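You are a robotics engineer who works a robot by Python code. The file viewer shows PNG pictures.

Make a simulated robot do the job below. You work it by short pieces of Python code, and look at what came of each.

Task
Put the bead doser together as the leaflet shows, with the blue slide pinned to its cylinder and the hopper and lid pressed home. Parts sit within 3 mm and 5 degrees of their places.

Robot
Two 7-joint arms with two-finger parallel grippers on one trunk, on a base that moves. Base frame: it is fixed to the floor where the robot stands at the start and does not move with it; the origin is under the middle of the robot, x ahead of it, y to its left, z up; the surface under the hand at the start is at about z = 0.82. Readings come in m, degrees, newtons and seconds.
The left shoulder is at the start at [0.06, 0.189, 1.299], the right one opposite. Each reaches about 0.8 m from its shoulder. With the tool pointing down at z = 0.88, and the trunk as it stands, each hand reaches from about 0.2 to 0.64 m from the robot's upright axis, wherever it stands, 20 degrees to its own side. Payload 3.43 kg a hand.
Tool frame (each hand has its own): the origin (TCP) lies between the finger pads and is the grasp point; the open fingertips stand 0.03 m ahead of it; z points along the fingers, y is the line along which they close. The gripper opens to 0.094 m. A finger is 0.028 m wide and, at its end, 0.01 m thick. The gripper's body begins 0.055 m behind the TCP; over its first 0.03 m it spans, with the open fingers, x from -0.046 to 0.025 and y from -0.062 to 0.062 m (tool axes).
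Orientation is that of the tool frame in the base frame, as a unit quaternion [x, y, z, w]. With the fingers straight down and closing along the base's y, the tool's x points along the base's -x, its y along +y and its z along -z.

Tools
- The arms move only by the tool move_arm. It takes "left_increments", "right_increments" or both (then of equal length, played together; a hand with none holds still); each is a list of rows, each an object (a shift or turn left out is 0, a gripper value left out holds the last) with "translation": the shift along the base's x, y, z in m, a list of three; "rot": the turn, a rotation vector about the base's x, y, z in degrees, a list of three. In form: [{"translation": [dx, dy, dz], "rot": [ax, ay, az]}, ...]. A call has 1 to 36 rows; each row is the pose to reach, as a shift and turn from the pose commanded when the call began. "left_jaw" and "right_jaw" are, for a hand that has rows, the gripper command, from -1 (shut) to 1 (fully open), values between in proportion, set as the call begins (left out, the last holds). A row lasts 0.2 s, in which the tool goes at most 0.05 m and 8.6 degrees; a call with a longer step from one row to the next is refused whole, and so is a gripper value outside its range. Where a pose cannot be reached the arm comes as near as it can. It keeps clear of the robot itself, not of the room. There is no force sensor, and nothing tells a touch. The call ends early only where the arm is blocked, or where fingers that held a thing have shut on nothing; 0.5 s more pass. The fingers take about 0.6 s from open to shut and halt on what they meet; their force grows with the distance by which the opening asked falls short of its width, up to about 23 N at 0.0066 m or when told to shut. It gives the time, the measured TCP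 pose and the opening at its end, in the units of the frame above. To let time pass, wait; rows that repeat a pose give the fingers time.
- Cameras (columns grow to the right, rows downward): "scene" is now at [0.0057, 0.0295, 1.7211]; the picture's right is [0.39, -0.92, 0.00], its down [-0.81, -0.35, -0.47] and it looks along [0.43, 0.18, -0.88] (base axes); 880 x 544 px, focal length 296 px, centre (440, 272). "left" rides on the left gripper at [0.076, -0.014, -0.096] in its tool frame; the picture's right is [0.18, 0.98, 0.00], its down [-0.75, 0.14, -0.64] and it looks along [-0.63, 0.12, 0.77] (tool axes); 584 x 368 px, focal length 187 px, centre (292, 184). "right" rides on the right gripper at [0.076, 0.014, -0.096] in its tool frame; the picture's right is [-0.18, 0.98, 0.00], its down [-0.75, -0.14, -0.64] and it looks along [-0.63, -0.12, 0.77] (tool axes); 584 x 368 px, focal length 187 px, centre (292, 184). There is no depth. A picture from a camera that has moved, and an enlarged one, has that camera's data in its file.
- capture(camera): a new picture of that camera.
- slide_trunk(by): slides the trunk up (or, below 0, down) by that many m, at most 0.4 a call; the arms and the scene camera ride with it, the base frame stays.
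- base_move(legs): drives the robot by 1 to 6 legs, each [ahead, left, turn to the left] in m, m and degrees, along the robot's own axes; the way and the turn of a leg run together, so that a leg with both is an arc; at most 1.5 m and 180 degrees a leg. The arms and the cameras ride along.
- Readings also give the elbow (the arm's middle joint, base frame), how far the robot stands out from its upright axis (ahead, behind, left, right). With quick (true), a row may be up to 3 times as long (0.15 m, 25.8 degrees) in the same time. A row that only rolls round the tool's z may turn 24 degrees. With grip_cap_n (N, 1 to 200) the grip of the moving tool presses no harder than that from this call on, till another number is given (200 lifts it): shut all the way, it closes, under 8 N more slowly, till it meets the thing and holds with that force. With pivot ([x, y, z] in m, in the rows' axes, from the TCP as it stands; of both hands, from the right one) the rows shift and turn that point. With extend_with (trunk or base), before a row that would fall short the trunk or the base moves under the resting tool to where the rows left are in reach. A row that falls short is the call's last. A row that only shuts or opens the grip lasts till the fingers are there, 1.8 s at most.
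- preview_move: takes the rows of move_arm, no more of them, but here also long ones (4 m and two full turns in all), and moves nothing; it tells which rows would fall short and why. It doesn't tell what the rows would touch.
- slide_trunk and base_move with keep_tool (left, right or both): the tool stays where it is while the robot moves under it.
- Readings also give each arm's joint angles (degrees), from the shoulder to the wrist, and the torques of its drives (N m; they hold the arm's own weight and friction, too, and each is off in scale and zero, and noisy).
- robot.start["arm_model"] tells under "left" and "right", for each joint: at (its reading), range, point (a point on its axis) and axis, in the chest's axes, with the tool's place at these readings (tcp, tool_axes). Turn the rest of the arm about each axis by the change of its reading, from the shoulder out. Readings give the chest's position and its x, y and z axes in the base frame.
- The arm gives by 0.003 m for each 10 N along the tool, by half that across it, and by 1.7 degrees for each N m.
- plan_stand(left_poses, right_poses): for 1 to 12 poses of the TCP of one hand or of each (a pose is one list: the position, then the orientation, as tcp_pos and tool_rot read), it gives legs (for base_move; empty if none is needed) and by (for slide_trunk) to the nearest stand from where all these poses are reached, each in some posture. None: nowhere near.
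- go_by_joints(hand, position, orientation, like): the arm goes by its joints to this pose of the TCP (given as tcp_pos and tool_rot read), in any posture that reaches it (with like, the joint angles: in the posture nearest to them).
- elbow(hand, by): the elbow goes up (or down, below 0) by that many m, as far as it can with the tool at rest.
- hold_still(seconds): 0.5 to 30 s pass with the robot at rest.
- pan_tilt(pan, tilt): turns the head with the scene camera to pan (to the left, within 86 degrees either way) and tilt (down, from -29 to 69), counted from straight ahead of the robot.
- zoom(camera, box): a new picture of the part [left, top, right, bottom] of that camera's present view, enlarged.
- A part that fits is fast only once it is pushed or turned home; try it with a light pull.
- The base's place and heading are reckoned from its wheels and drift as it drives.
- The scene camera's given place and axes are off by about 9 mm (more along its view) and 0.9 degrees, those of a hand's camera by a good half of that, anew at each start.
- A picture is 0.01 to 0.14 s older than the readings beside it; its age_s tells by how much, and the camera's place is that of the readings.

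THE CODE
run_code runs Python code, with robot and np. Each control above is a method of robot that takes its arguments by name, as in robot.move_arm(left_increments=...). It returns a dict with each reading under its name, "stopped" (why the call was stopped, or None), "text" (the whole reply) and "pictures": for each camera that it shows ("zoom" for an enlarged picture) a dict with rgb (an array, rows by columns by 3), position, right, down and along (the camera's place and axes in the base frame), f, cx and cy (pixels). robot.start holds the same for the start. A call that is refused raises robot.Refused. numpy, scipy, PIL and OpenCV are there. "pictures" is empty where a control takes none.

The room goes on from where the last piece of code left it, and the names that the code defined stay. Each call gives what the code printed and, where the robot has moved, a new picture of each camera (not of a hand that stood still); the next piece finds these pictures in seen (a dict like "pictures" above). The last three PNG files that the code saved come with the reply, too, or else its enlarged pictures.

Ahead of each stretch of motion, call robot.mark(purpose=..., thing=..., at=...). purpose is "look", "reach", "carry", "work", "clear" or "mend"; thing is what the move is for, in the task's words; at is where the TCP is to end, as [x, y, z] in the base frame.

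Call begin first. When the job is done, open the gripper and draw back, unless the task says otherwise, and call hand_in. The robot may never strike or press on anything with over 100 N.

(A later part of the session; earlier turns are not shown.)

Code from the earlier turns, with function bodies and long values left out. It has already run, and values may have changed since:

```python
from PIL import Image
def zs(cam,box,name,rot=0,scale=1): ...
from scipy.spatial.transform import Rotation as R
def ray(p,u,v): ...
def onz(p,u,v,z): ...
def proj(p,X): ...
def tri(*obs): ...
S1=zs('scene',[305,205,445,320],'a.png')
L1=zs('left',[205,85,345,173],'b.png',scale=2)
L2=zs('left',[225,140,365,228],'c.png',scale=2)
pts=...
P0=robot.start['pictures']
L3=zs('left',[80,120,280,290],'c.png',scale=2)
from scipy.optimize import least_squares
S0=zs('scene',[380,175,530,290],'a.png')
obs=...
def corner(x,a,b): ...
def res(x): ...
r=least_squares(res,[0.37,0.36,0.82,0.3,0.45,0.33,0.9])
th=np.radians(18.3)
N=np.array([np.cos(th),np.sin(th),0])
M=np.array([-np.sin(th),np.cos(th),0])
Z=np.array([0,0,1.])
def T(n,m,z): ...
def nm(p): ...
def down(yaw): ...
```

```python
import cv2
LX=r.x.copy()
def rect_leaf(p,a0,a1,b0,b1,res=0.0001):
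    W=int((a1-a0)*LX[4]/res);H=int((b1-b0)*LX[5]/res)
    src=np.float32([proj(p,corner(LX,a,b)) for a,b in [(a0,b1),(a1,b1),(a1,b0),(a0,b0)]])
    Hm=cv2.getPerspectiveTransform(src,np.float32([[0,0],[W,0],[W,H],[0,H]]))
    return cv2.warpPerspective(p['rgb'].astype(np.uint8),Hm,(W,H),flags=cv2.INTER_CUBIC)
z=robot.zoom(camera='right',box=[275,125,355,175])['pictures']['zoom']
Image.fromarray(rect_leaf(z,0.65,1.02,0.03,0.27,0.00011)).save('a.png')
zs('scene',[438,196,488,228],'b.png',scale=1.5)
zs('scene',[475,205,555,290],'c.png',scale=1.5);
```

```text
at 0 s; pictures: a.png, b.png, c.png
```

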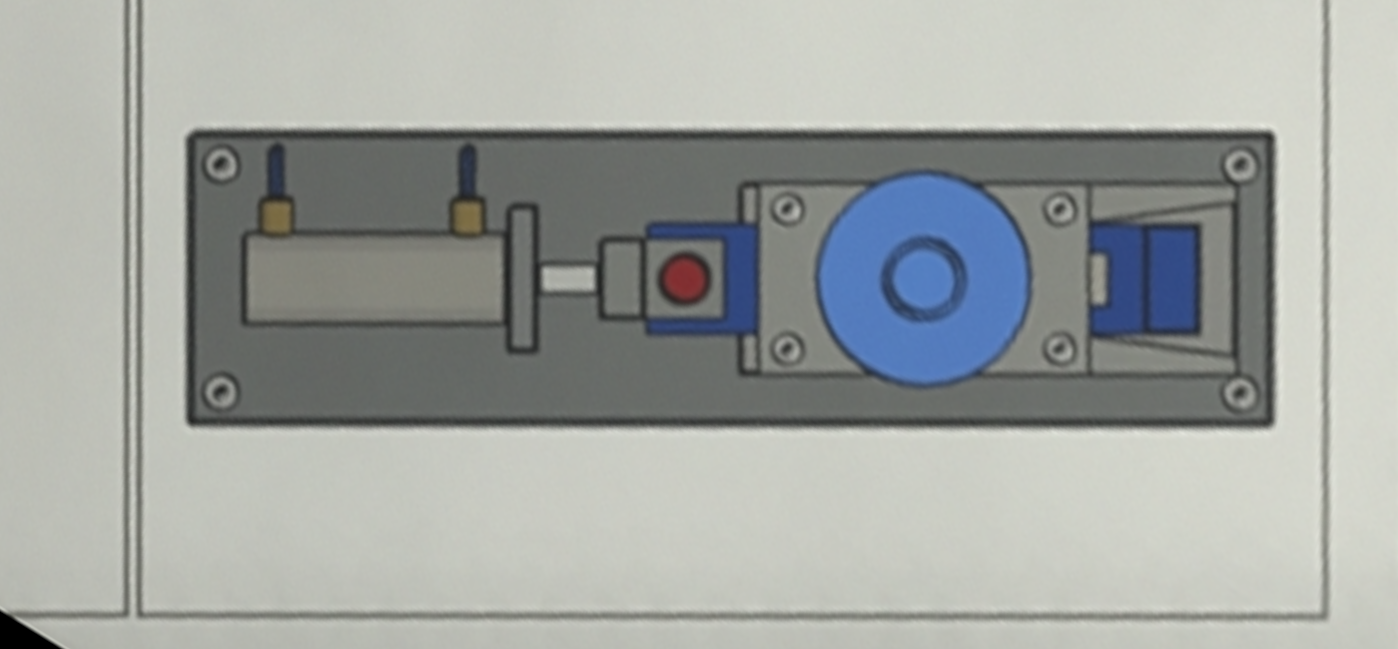

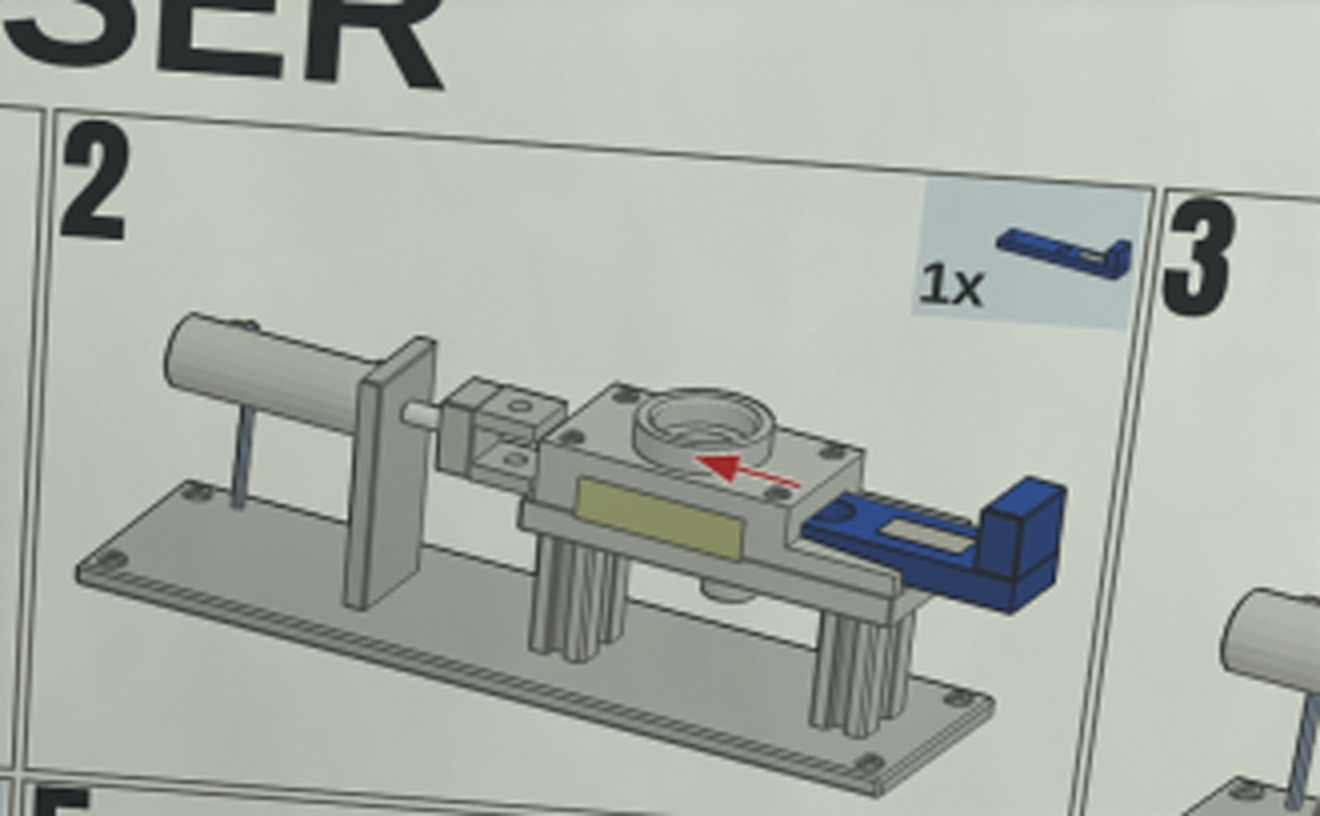

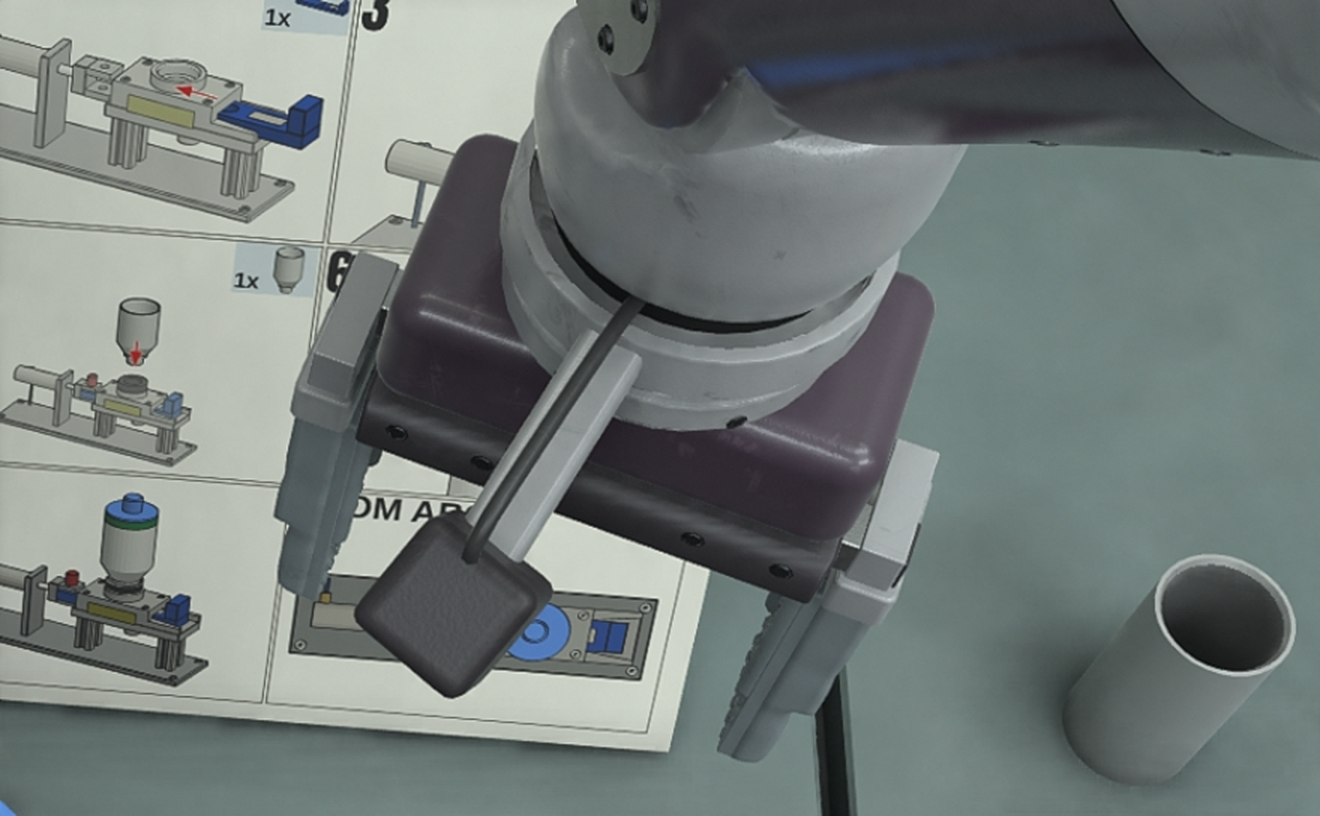

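```python
from scipy.spatial.transform import Slerp
AM=robot.start['arm_model']
def fk(hand,rd,allp=False):
    a=AM[hand];q=np.array(rd[hand+'_joint angles'])-np.array(a['at'])
    Rm=np.eye(3);t=np.zeros(3);P=[]
    for p,ax,d in zip(a['point'],a['axis'],q):
        p=np.array(p);ax=np.array(ax);ax=ax/np.linalg.norm(ax)
        P.append(Rm@p+t)
        Ri=R.from_rotvec(ax*np.radians(d)).as_matrix()
        t=Rm@(p-Ri@p)+t;Rm=Rm@Ri
    C=np.array(rd['chest axes']).T;c=np.array(rd['chest position'])
    tcp=C@(Rm@np.array(a['tcp'])+t)+c
    Rt=R.from_matrix(C@Rm@np.array(a['tool_axes']).T)
    if allp: return [C@p+c for p in P]+[tcp]
    return tcp,Rt
cmd={h:[np.array(robot.start[h+'_tcp_pos']),down(0)] for h in ('left','right')}
LOG=[]
def path(hand,wps,rot=None,v=0.2,w=38,blend=0.05,rspan=(0,1),nrows=None,nmin=2):
    p0,r0=cmd[hand];P=[p0]+[np.array(x,float) for x in wps]
    pts=[P[0]]
    for i in range(1,len(P)-1):
        a,b,c=P[i-1],P[i],P[i+1];la,lc=np.linalg.norm(b-a),np.linalg.norm(c-b)
        bl=blend[i-1] if hasattr(blend,'__len__') else blend
        s=b+(a-b)/la*min(bl,la*(0.5 if i>1 else 0.9));e=b+(c-b)/lc*min(bl,lc*(0.5 if i<len(P)-2 else 0.9))
        pts+=[(1-t)**2*s+2*t*(1-t)*b+t*t*e for t in np.linspace(0,1,12)]
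    pts.append(P[-1]);pts=np.array(pts)
    S=np.r_[0,np.cumsum(np.linalg.norm(np.diff(pts,axis=0),axis=1)+1e-12)]
    rv=np.zeros(3) if rot is None else (rot*r0.inv()).as_rotvec(degrees=True)
    n=nrows or int(min(36,max(nmin,np.ceil(1.34*max(S[-1]/v,np.linalg.norm(rv)/(rspan[1]-rspan[0])/w)/0.2))))
    tt=np.linspace(0,1,401);vel=np.clip(np.minimum(tt,1-tt)/0.25,0,1);vel=vel*vel*(3-2*vel);cs=np.cumsum(vel);cs/=cs[-1]
    rows=[]
    for k in range(1,n+1):
        s=np.interp(k/n,tt,cs)
        p=np.array([np.interp(s*S[-1],S,pts[:,j]) for j in range(3)])
        f=np.clip((s-rspan[0])/(rspan[1]-rspan[0]),0,1)
        rows.append({'translation':[float(x) for x in p-p0],'rot':[float(x) for x in rv*f]})
    return rows
def report(rd,hand='left'):
    p=np.array(rd[hand+'_tcp_pos']);q=R.from_quat(rd[hand+'_tool_rot']);f,fr=fk(hand,rd)
    print('t',rd['t'],'stopped',rd['stopped'],'gap',rd[hand+'_finger_gap'])
    print(' cmd nm',nm(cmd[hand][0]),'read-cmd mm',(nm(p-cmd[hand][0])*1000).round(1),'fk-cmd',(nm(f-cmd[hand][0])*1000).round(1),'rot err nm',nm((q*cmd[hand][1].inv()).as_rotvec(degrees=True)).round(2),nm((fr*cmd[hand][1].inv()).as_rotvec(degrees=True)).round(2))
    print(' q',rd[hand+'_joint angles'],'tau',rd[hand+'_joint torques'],'chest',rd['chest position'],'base',rd['robot x, y, heading'],'trunk',rd['trunk travel left (down, up)'])
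def go(wps,rot=None,jaw=None,hand='left',hold=0,extra={},**kw):
    global last
    rows=path(hand,wps,rot,**kw);rows+=[rows[-1]]*hold
    a={hand+'_increments':rows,**extra}
    if jaw is not None: a[hand+'_jaw']=float(jaw)
    rd=robot.move_arm(**a);last=rd
    cmd[hand]=[np.array(wps[-1],float),rot if rot is not None else cmd[hand][1]]
    LOG.append((hand,cmd[hand][0].copy(),cmd[hand][1],rd))
    report(rd,hand)
    if rd['stopped']: print(rd['text'])
    return rd
def jw(g): return 2*g/0.094-1
def handcam(hand,p,r):
    s=-1 if hand=='left' else 1
    pc=P0[hand];r0=down(0).inv()
    return dict(position=p+r.apply([0.076,0.014*s,-0.096]),right=r.apply(r0.apply(pc['right'])),down=r.apply(r0.apply(pc['down'])),along=r.apply(r0.apply(pc['along'])),f=187.1,cx=292,cy=184)
for yaw in (52,56,60):
    c=handcam('right',np.array([0.36,-0.23,1.11])+T(0.02,0.05,0),down(yaw))
    print(yaw,proj(c,np.array([T(0.365,0.18,0.9),T(0.365,0.265,0.93),T(0.365,0.265,1.06)])).round().tolist())
print(robot.preview_move(right_increments=path('right',[[0.36,-0.23,1.11]],down(58)))['text'])
```

```text
52 [[458.0, 207.0], [492.0, 226.0], [550.0, 284.0]]
56 [[445.0, 215.0], [475.0, 234.0], [525.0, 291.0]]
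60 [[432.0, 221.0], [458.0, 241.0], [502.0, 297.0]]
every row is in reach
at 0 s; pictures: scene
```

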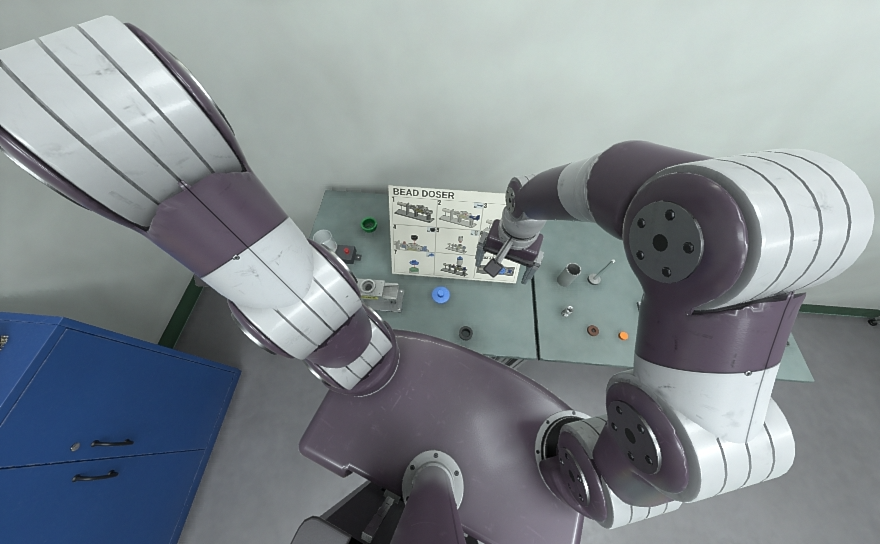

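```python
import time
SZ={'scene':(880,544,296.5),'left':(584,368,187.1),'right':(584,368,187.1)}
last=robot.start
V={}
def snap(cam,box=None,k=5,name=None):
    W,H,f=SZ[cam]
    if box is None: box=[0,0,W,H]
    box=[max(0,int(box[0])),max(0,int(box[1])),min(W,int(np.ceil(box[2]))),min(H,int(np.ceil(box[3])))]
    tw,thh=W/k,H/k
    def st(a,b,t,L):
        if b-a<=t: return [min(max((a+b-t)/2,0),L-t)]
        n=int(np.ceil((b-a-2)/(t-2)));return list(np.linspace(a,b-t,n))
    ow,oh=int((box[2]-box[0])*k),int((box[3]-box[1])*k)
    out=np.zeros((oh,ow,3),np.uint8);F=f*k;CX=(W/2-box[0])*k;CY=(H/2-box[1])*k
    for y in st(box[1],box[3],thh,H):
        for x in st(box[0],box[2],tw,W):
            z=robot.zoom(camera=cam,box=[float(x),float(y),float(min(W,x+tw)),float(min(H,y+thh))])['pictures']['zoom']
            s=F/z['f'];A=np.array([[s,0,CX-s*z['cx']+0.5*s-0.5],[0,s,CY-s*z['cy']+0.5*s-0.5]])
            im=cv2.warpAffine(z['rgb'].astype(np.uint8),A,(ow,oh),flags=cv2.INTER_CUBIC,borderMode=cv2.BORDER_REPLICATE)
            mk=cv2.warpAffine(np.ones((H,W),np.uint8),A,(ow,oh),flags=cv2.INTER_NEAREST)>0
            out[mk]=im[mk]
    p=dict(rgb=out,position=z['position'],right=z['right'],down=z['down'],along=z['along'],f=F,cx=CX,cy=CY,cam=cam,rd=last,k=k,box=box)
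    if cam in cmd: p['cmd']=[cmd[cam][0].copy(),cmd[cam][1]]
    if name: V[name]=p
    return p
def show(p,name='a.png',crop=None,s=None,marks=(),lines=(),gamma=1):
    im=p['rgb'].astype(np.uint8)
    if crop is None: crop=[0,0,im.shape[1],im.shape[0]]
    crop=[int(c) for c in crop]
    if s is None: s=min(1400/(crop[2]-crop[0]),900/(crop[3]-crop[1]))
    A=np.array([[s,0,-crop[0]*s+0.5*s-0.5],[0,s,-crop[1]*s+0.5*s-0.5]])
    if s<1: im=cv2.GaussianBlur(im,(0,0),0.4/s)
    im=cv2.warpAffine(im,A,(int((crop[2]-crop[0])*s),int((crop[3]-crop[1])*s)),flags=cv2.INTER_CUBIC)
    if gamma!=1: im=(255*(im/255.)**gamma).astype(np.uint8)
    tr=lambda uv:np.round(np.clip((np.array(uv)-crop[:2])*s-0.5,-1e5,1e5)*16).astype(np.int32)
    for uv in marks: cv2.circle(im,tuple(int(x) for x in tr(uv)),48,(255,0,255),1,cv2.LINE_AA,4)
    for l in lines: cv2.polylines(im,[tr(l)],False,(255,255,0),1,cv2.LINE_AA,4)
    Image.fromarray(im).save(name);print(name,'crop',crop,'scale',round(s,4))
t0=time.time()
p=snap('left',[205,85,350,225],6,'l0');print(time.time()-t0)
snap('scene',[305,205,485,345],6,'s0')
show(p,s=1)
```

```text
3.2539901733398438
a.png crop [0, 0, 870, 840] scale 1
at 0 s; pictures: a.png
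```

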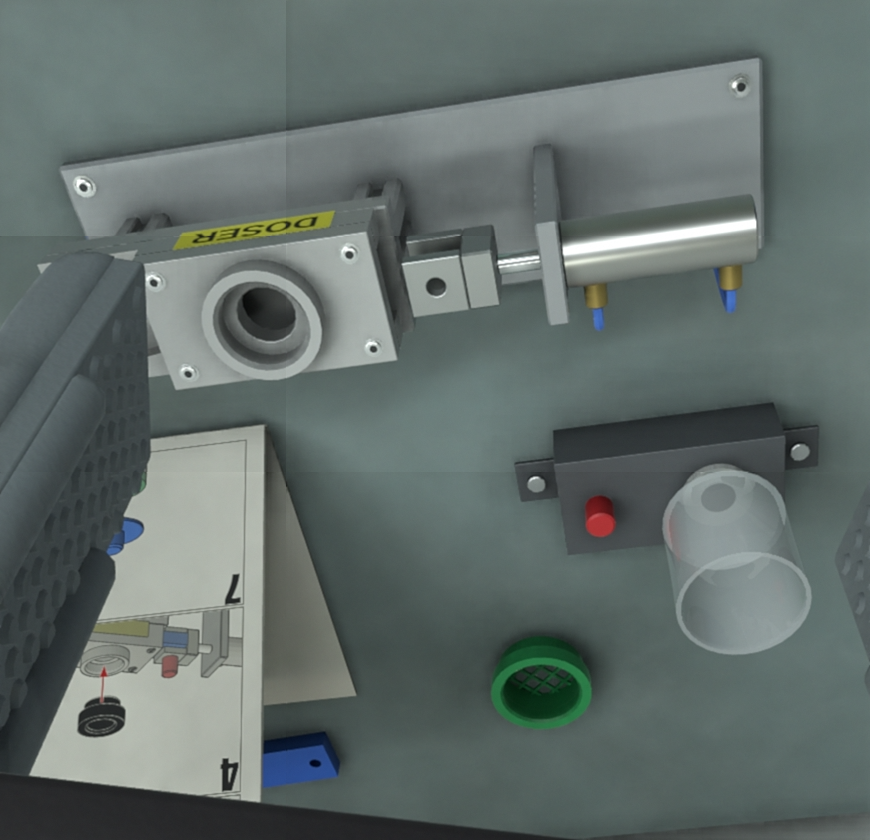

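```python
robot.mark(purpose='reach',thing='blue slide',at=[float(x) for x in T(0.71,0.047,0.865)])
YS=-71.7
pl=T(0.54,-0.01,1.19);pr=np.array([0.36,-0.23,1.11])
rl=path('left',[T(0.46,0.25,1.2),pl],down(YS),nrows=16,blend=0.2)
rr=path('right',[pr],down(50),nrows=11);rr+=[rr[-1]]*5
print(robot.preview_move(left_increments=rl,right_increments=rr)['text'])
last=robot.move_arm(left_increments=rl,right_increments=rr,left_jaw=jw(0.052))
cmd['left']=[pl,down(YS)];cmd['right']=[pr,down(50)]
report(last,'left');report(last,'right')
LOG.append(('left',pl.copy(),down(YS),last))
```

```text
every row is in reach
t 4.3 stopped None gap 0.0517
 cmd nm [ 0.54 -0.01  1.19] read-cmd mm [-1.8 -1.6  1. ] fk-cmd [-2.7 -1.   3.3] rot err nm [0.09 0.07 0.25] [0.21 0.09 0.13]
 q [-3.8, 34.6, 4.0, 88.1, -0.1, 53.4, -67.7] tau [-0.1, -15.03, -9.14, -5.13, 0.04, 0.09, 0.0] chest [0.0017, 0.0006, 1.2989] base [0.0003, -0.0022, -0.0] trunk [-0.871, 0.119]
t 4.3 stopped None gap 0.0939
 cmd nm [ 0.2696 -0.3314  1.11  ] read-cmd mm [-1.4 -3.6  2. ] fk-cmd [-3.7 -2.   3.1] rot err nm [-0.09 -0.24 -0.05] [ 0.04 -0.17  0.  ]
 q [8.4, 14.7, 23.3, 120.0, 0.1, 21.8, -58.5] tau [0.11, -7.21, -4.74, -2.46, 0.0, -0.12, -0.18] chest [0.0017, 0.0006, 1.2989] base [0.0003, -0.0022, -0.0] trunk [-0.871, 0.119]
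at 4 s; pictures: scene, right, left
```

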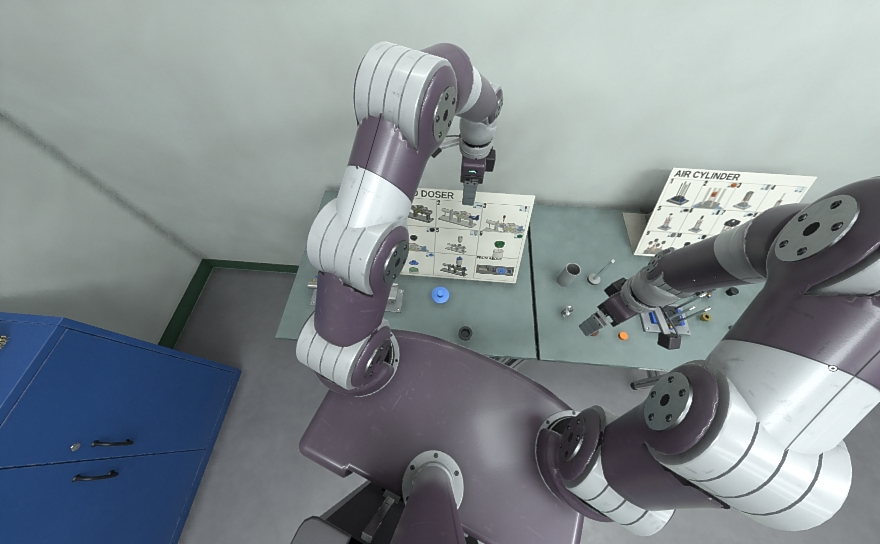

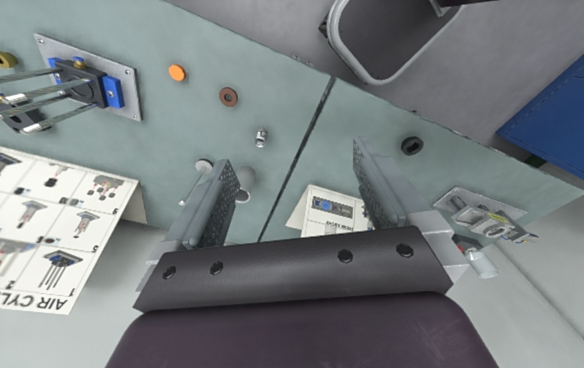

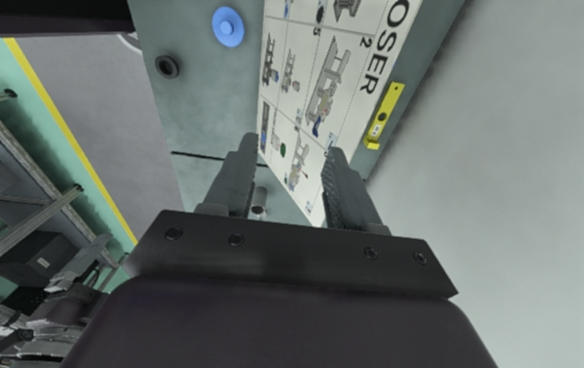

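```python
p=snap('left',[140,0,470,240],4,'l1');show(p,'a.png',s=1)
p=snap('right',[385,125,560,290],6,'r1');show(p,'b.png',s=1)
p=snap('scene',[380,180,540,345],6,'s1');show(p,'c.png',s=1)
pl=seen['left']
for uv in [(466,0),(415,92),(367,183),(128,0),(165,135)]: print(uv,nm(onz(pl,*uv,0.82)))
for uv in [(398,84),(372,140)]: print(uv,nm(onz(pl,*uv,0.83)))
```

```text
a.png crop [0, 0, 1320, 960] scale 1
b.png crop [0, 0, 1050, 990] scale 1
c.png crop [0, 0, 960, 990] scale 1
(466, 0) [0.8215 0.16   0.82  ]
(415, 92) [0.8228 0.0054 0.82  ]
(367, 183) [ 0.8331 -0.2702  0.82  ]
(128, 0) [0.2258 0.0479 0.82  ]
(165, 135) [ 0.2284 -0.2152  0.82  ]
(398, 84) [0.7698 0.0145 0.83  ]
(372, 140) [ 0.7746 -0.1216  0.83  ]
at 4 s; pictures: a.png, b.png, c.png
```

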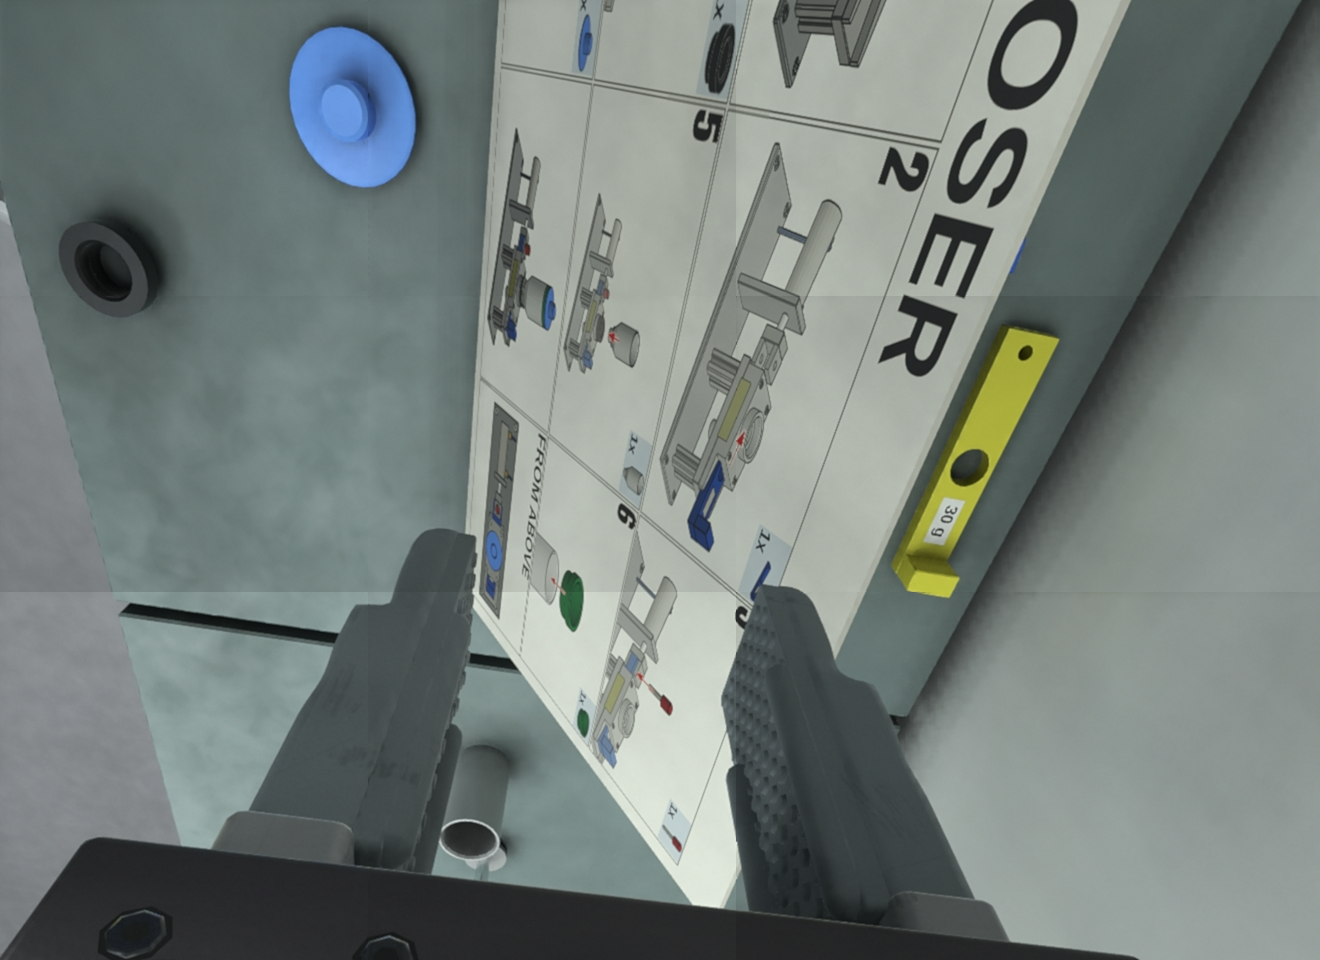

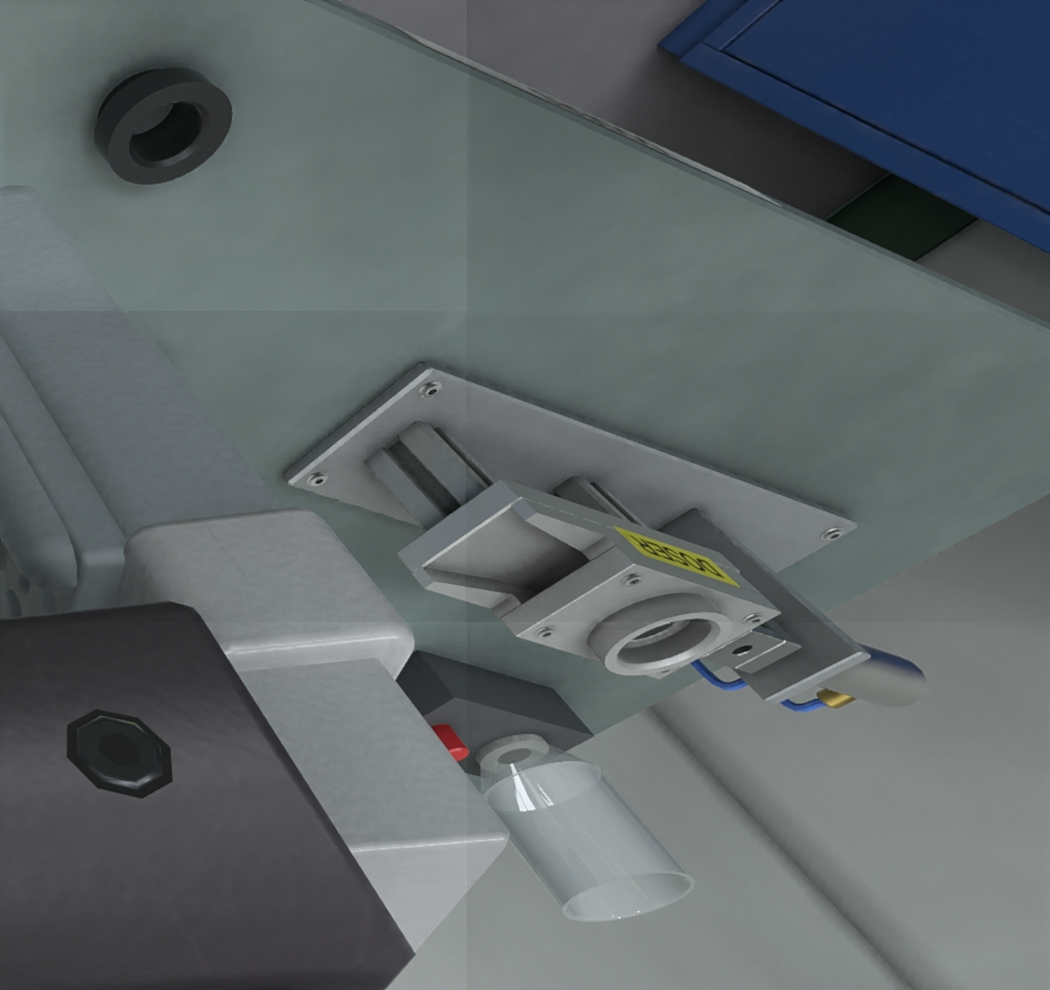

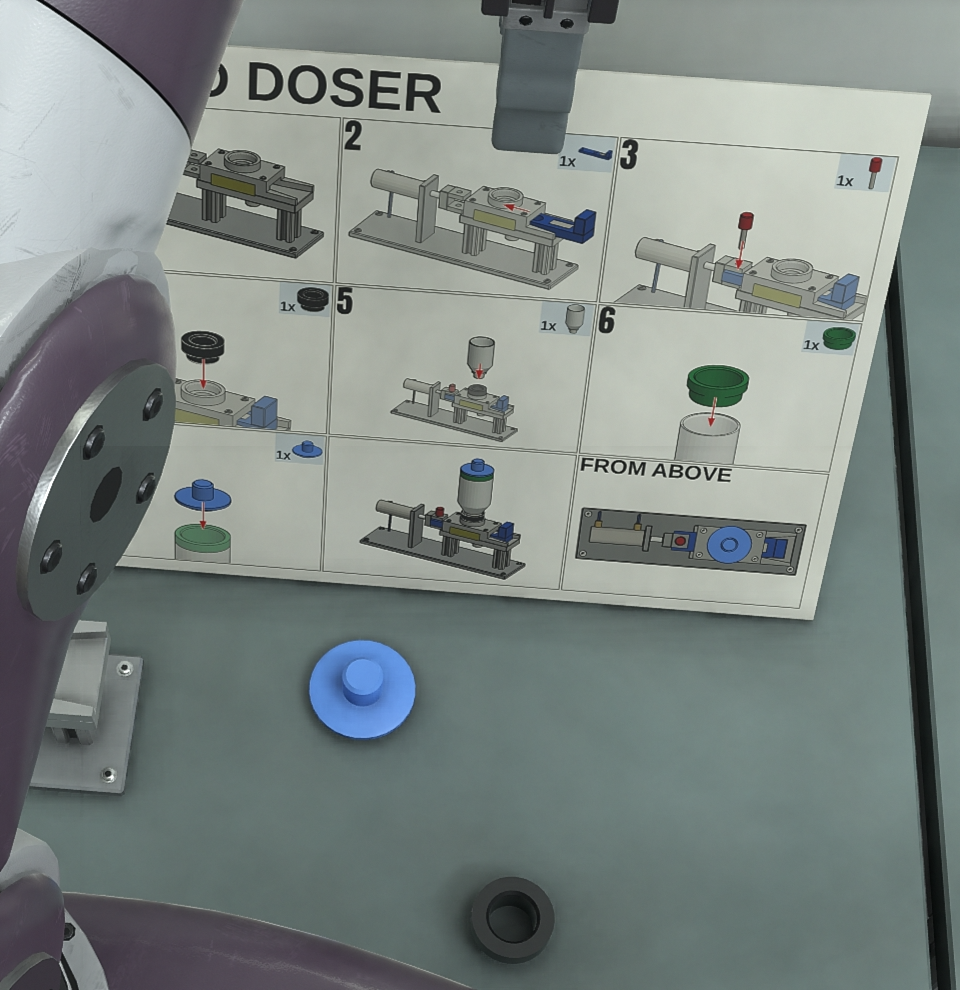

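```python
def drive(d):
    global last
    b0=np.array(last['robot x, y, heading'])
    dl=R.from_euler('z',-b0[2],degrees=True).apply(d)
    last=robot.base_move(legs=[[float(dl[0]),float(dl[1]),0.0]])
    b1=np.array(last['robot x, y, heading']);dR=R.from_euler('z',b1[2]-b0[2],degrees=True)
    for h in cmd:
        cmd[h]=[dR.apply(cmd[h][0]-[b0[0],b0[1],0])+[b1[0],b1[1],0],dR*cmd[h][1]]
        report(last,h)
    print(last['text'])
drive(T(0.15,0.11,0))
```

```text
t 6.0 stopped None gap 0.0517
 cmd nm [0.6921 0.1041 1.19  ] read-cmd mm [-5.  -4.4  3.7] fk-cmd [-6.  -5.8  5.8] rot err nm [ 0.25  0.04 -0.05] [ 0.25 -0.21  0.01]
 q [-3.9, 34.4, 4.0, 88.2, -0.1, 53.3, -67.6] tau [0.58, -14.86, -8.93, -5.22, -0.02, 0.04, -0.06] chest [0.1089, 0.15, 1.2991] base [0.1097, 0.1512, 0.3] trunk [-0.871, 0.119]
t 6.0 stopped None gap 0.0939
 cmd nm [ 0.4233 -0.2187  1.11  ] read-cmd mm [-5.7 -4.2  2.2] fk-cmd [-8.2 -4.9  3. ] rot err nm [ 0.03 -0.23 -0.14] [ 0.21 -0.2  -0.12]
 q [8.4, 14.6, 23.4, 120.1, 0.1, 21.8, -58.5] tau [-0.57, -7.16, -5.08, -2.55, -0.06, -0.21, -0.1] chest [0.1089, 0.15, 1.2991] base [0.1097, 0.1512, 0.3] trunk [-0.871, 0.119]
t: 6.0
left_tcp_pos: [0.621, 0.3104, 1.1937]
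left_tool_rot: [0.584, 0.812, 0.001, -0.002]
left_finger_gap: 0.0517
left_joint angles: [-3.9, 34.4, 4.0, 88.2, -0.1, 53.3, -67.6]
left_joint torques: [0.58, -14.86, -8.93, -5.22, -0.02, 0.04, -0.06]
left_elbow: [0.3824, 0.3274, 1.532]
right_tcp_pos: [0.4665, -0.0805, 1.1122]
right_tool_rot: [-0.424, 0.906, 0.0, 0.002]
right_finger_gap: 0.0939
right_joint angles: [8.4, 14.6, 23.4, 120.1, 0.1, 21.8, -58.5]
right_joint torques: [-0.57, -7.16, -5.08, -2.55, -0.06, -0.21, -0.1]
right_elbow: [0.3335, -0.0598, 1.5549]
trunk travel left (down, up): [-0.871, 0.119]
robot x, y, heading: [0.1097, 0.1512, 0.3]
stands out: [0.566, 0.242, 0.255, 0.31]
chest position: [0.1089, 0.15, 1.2991]
chest axes: [[1.0, 0.0031, -0.0002], [-0.0031, 1.0, 0.0029], [0.0002, -0.0029, 1.0]]
head pan, tilt: [23.0, 61.9]
at 6 s; pictures: scene, right, left
```

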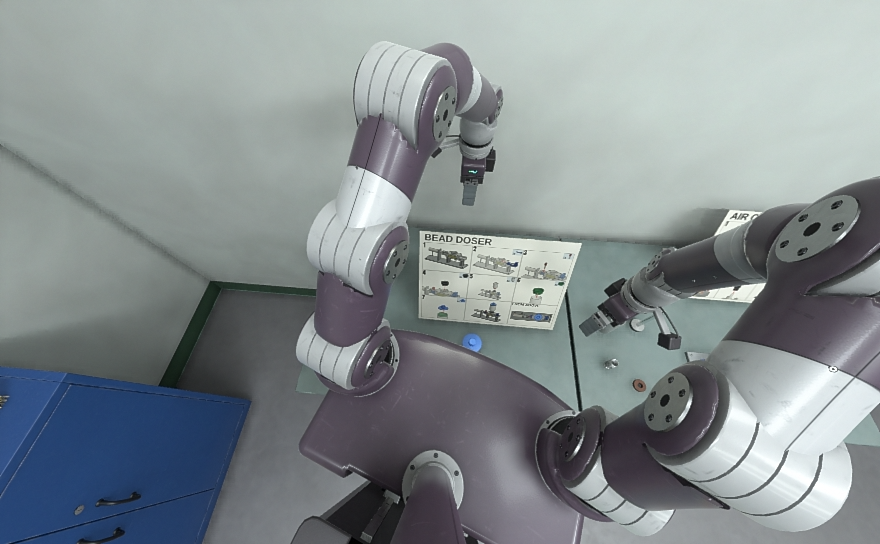

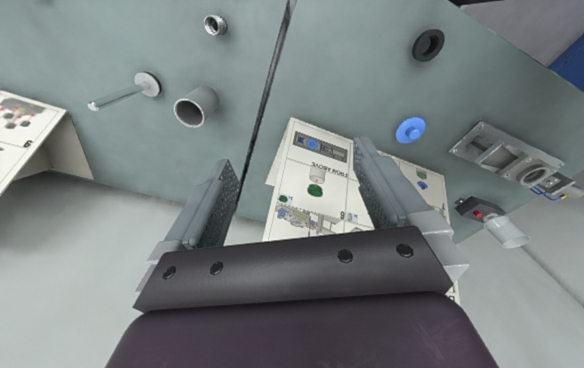

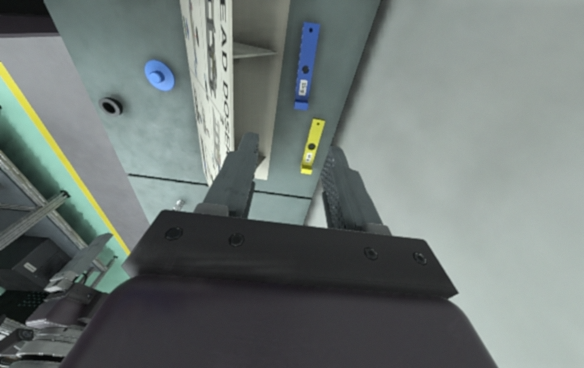

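```python
cmd['left']=[T(0.688,0.0995,1.1925),down(YS)]
cmd['right']=[np.array([0.4665,-0.0805,1.1122]),down(50)]
p=snap('left',[90,0,390,215],5,'l2');show(p,'a.png',s=1)
p=snap('right',[385,15,584,260],5,'r2');show(p,'b.png',s=1)
p=snap('scene',[410,220,590,360],6,'s2');show(p,'c.png',s=1)
```

```text
a.png crop [0, 0, 1500, 1075] scale 1
b.png crop [0, 0, 995, 1225] scale 1
c.png crop [0, 0, 1080, 840] scale 1
at 6 s; pictures: a.png, b.png, c.png
```

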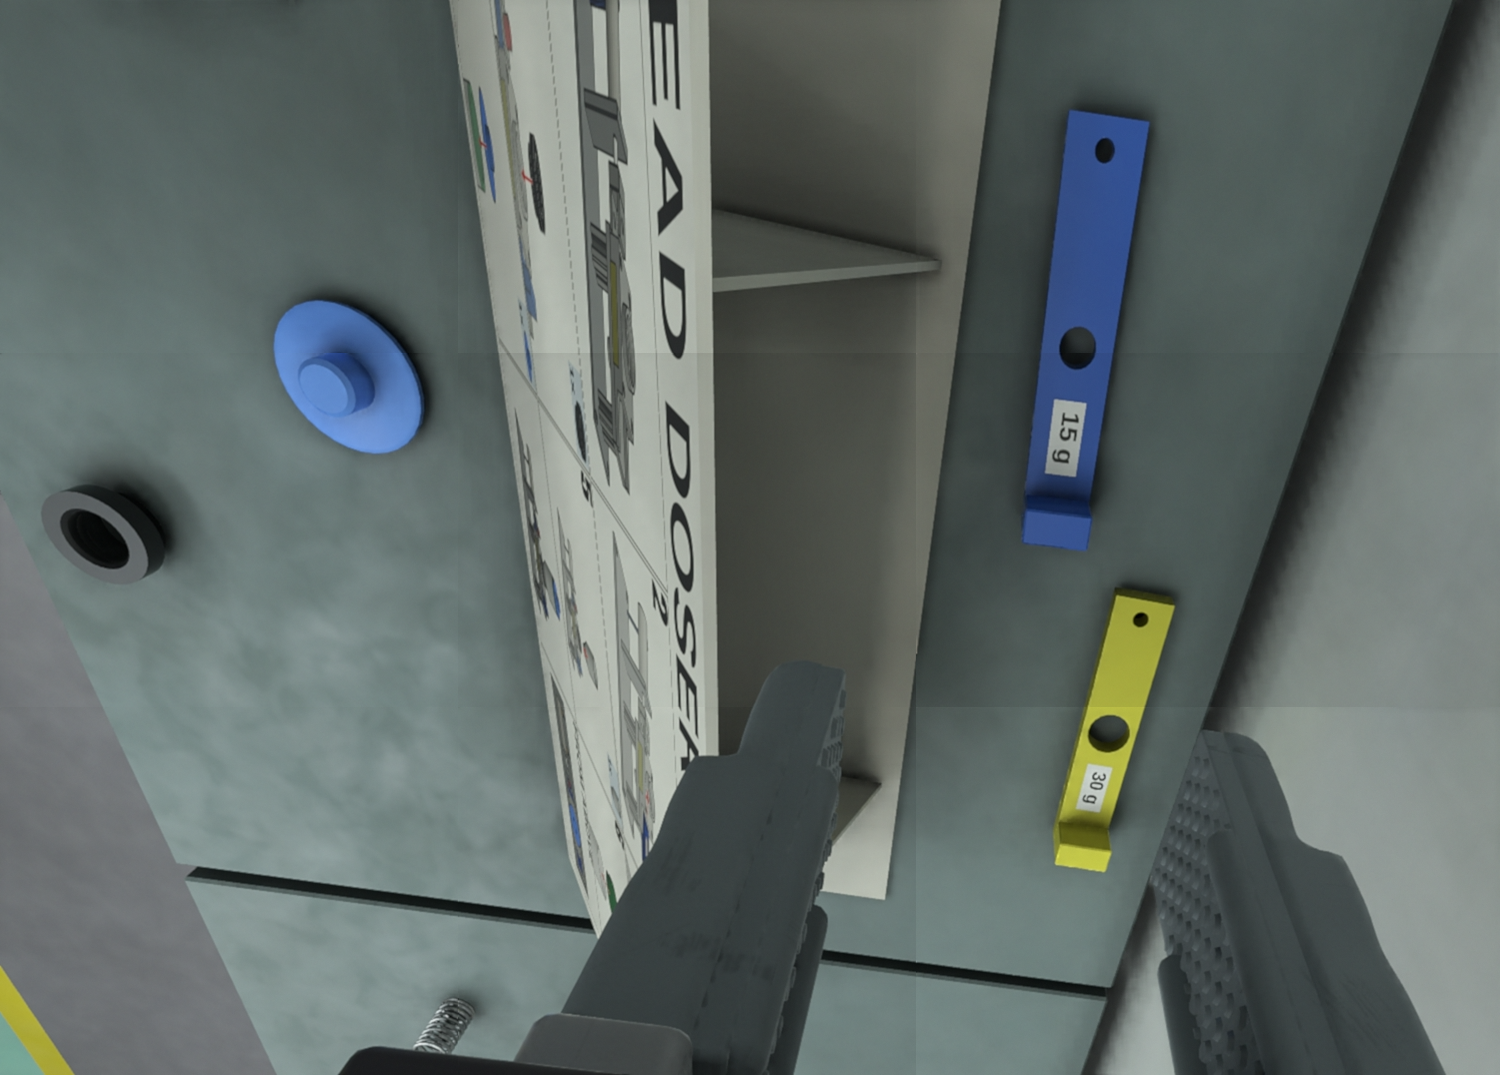

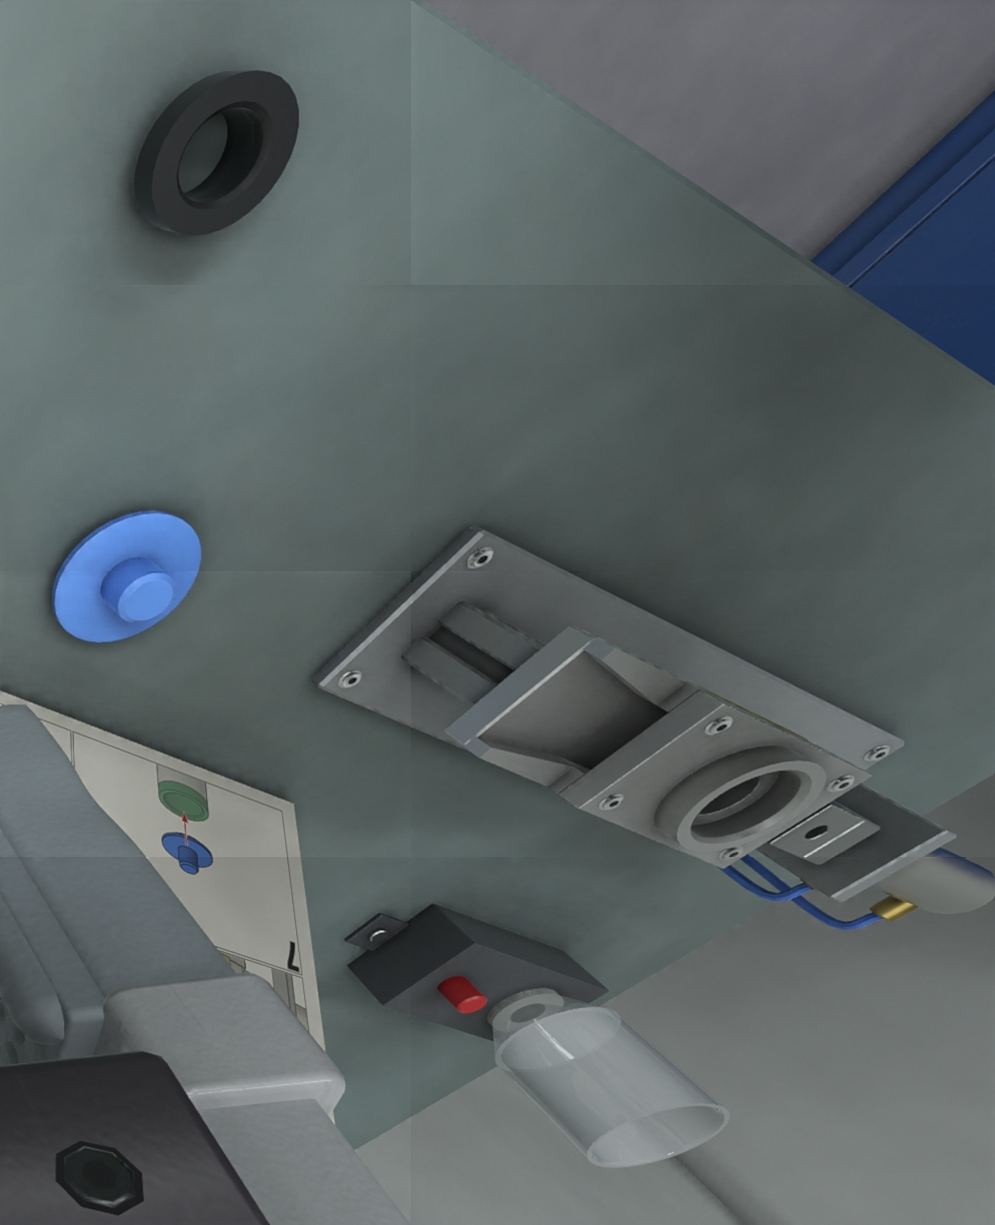

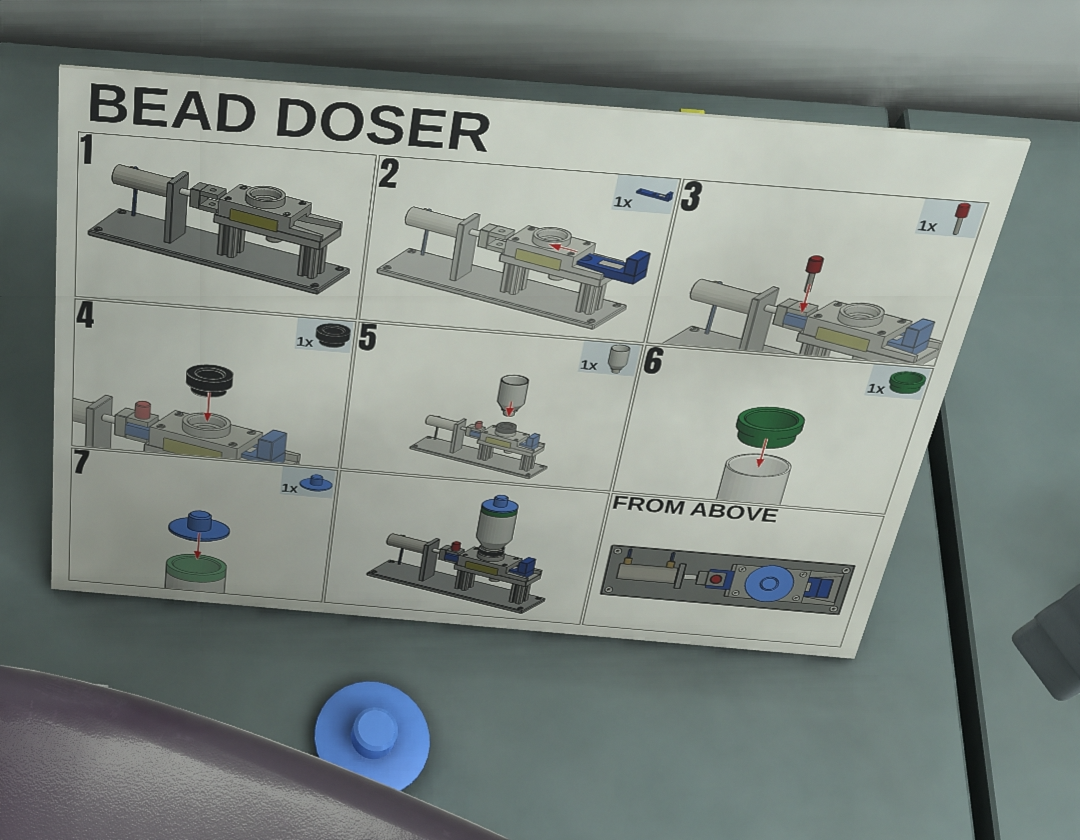

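```python
p=V['l2']
for z in (0.83,0.835):
    a,b,h,k=[nm(onz(p,*uv,z)) for uv in [(1069.5,110),(1149.5,121),(1104.5,150.5),(1077.5,347.5)]]
    print(z,a,b,np.linalg.norm(a-b),h,k,np.linalg.norm(h-k),np.degrees(np.arctan2(-(h-k)[0],(h-k)[1])))
    print([nm(onz(p,*uv,z+0.02)) for uv in [(1025,510),(1090,516),(1087,550),(1023,543)]])
print('hole tri',nm(tri((p,1104.5,150.5),(V['l0'],315,763))[0]))
print('yellow hole tri',nm(tri((p,1141,619.5),(V['l1'],1025,353))[0]))
print('lid knob',nm(tri((p,324,387),(V['l1'],341.5,111.5))[0]))
print('ridge',[nm(onz(p,*uv,1.082)) for uv in [(709,0),(718,750)]],[nm(onz(V['l1'],*uv,1.082)) for uv in [(1131,0),(836,655)]])
print('foot',[nm(onz(p,*uv,0.824)) for uv in [(1001,0),(886,898),(940,265)]])
print(robot.preview_move(left_increments=path('left',[T(0.712,0.045,1.1),T(0.712,0.045,0.865)]))['text'])
```

```text
0.83 [0.6922 0.1892 0.83  ] [0.7222 0.1918 0.83  ] 0.030150110323901115 [0.7079 0.1804 0.83  ] [0.713  0.1158 0.83  ] 0.06475059465036502 4.5145397489556665
[array([0.7029, 0.053 , 0.85  ]), array([0.732 , 0.0561, 0.85  ]), array([0.7343, 0.0413, 0.85  ]), array([0.7048, 0.0388, 0.85  ])]
0.835 [0.6919 0.189  0.835 ] [0.7216 0.1916 0.835 ] 0.02982174928791885 [0.7075 0.1803 0.835 ] [0.7125 0.1165 0.835 ] 0.06404540411834185 4.51453974895567
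[array([0.7025, 0.0544, 0.855 ]), array([0.7313, 0.0574, 0.855 ]), array([0.7336, 0.0428, 0.855 ]), array([0.7045, 0.0403, 0.855 ])]
hole tri [0.7077 0.1806 0.8337]
yellow hole tri [0.7732 0.0053 0.8252]
lid knob [0.4009 0.0418 0.8376]
ridge [array([0.622 , 0.1833, 1.082 ]), array([0.6227, 0.047 , 1.082 ])] [array([0.6211, 0.1003, 1.082 ]), array([ 0.6221, -0.0569,  1.082 ])]
foot [array([0.6617, 0.2135, 0.824 ]), array([ 0.6651, -0.2002,  0.824 ]), array([0.6515, 0.1326, 0.824 ])]
every row is in reach
at 6 s; pictures: scene
```

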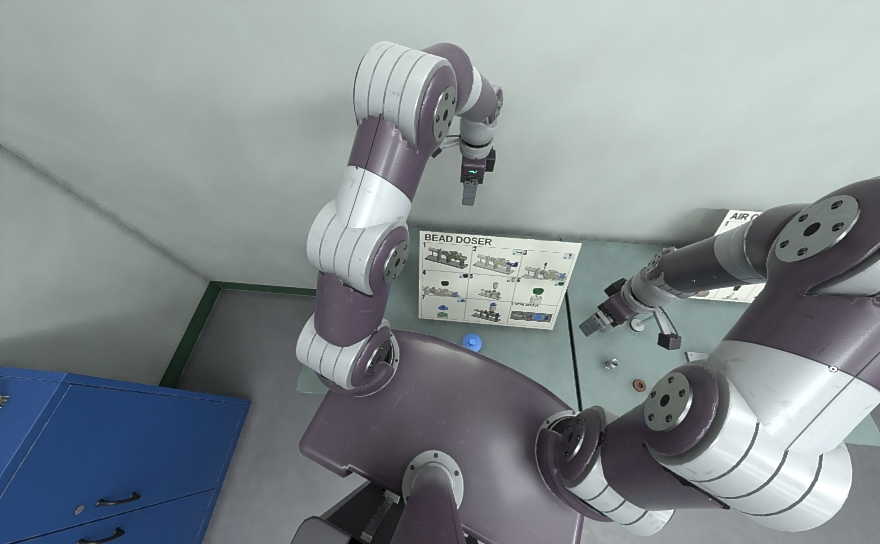

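```python
robot.mark(purpose='reach',thing='blue slide',at=[float(x) for x in T(0.7185,0.0475,0.864)])
go([T(0.7185,0.0475,1.10),T(0.7185,0.0475,0.925)],down(YS+4.5),blend=0.1)
print([nm(x) for x in fk('left',last,True)])
p=snap('left',[200,0,400,235],4,'l3');show(p,'a.png',s=1.2)
```

```text
t 8.3 stopped None gap 0.0517
 cmd nm [0.7185 0.0475 0.925 ] read-cmd mm [ 2.3  0.6 -2.8] fk-cmd [ 0.7  1.  -2.1] rot err nm [0.18 0.14 0.2 ] [0.31 0.07 0.23]
 q [-8.2, 74.3, 8.9, 60.5, -0.3, 36.4, -58.7] tau [-0.31, -19.62, -8.95, -3.48, 0.02, -0.03, -0.02] chest [0.1119, 0.1532, 1.2983] base [0.1097, 0.1513, 0.3] trunk [-0.871, 0.119]
[array([0.2689, 0.2701, 1.1988]), array([0.269 , 0.2698, 1.2988]), array([0.4062, 0.202 , 1.3415]), array([0.5511, 0.1303, 1.3256]), array([0.622 , 0.0953, 1.2763]), array([0.7194, 0.0473, 1.1279]), array([0.7193, 0.0476, 1.0579]), array([0.7192, 0.0485, 0.9229])]
a.png crop [0, 0, 800, 940] scale 1.2
at 9 s; pictures: scene, left, a.png
```

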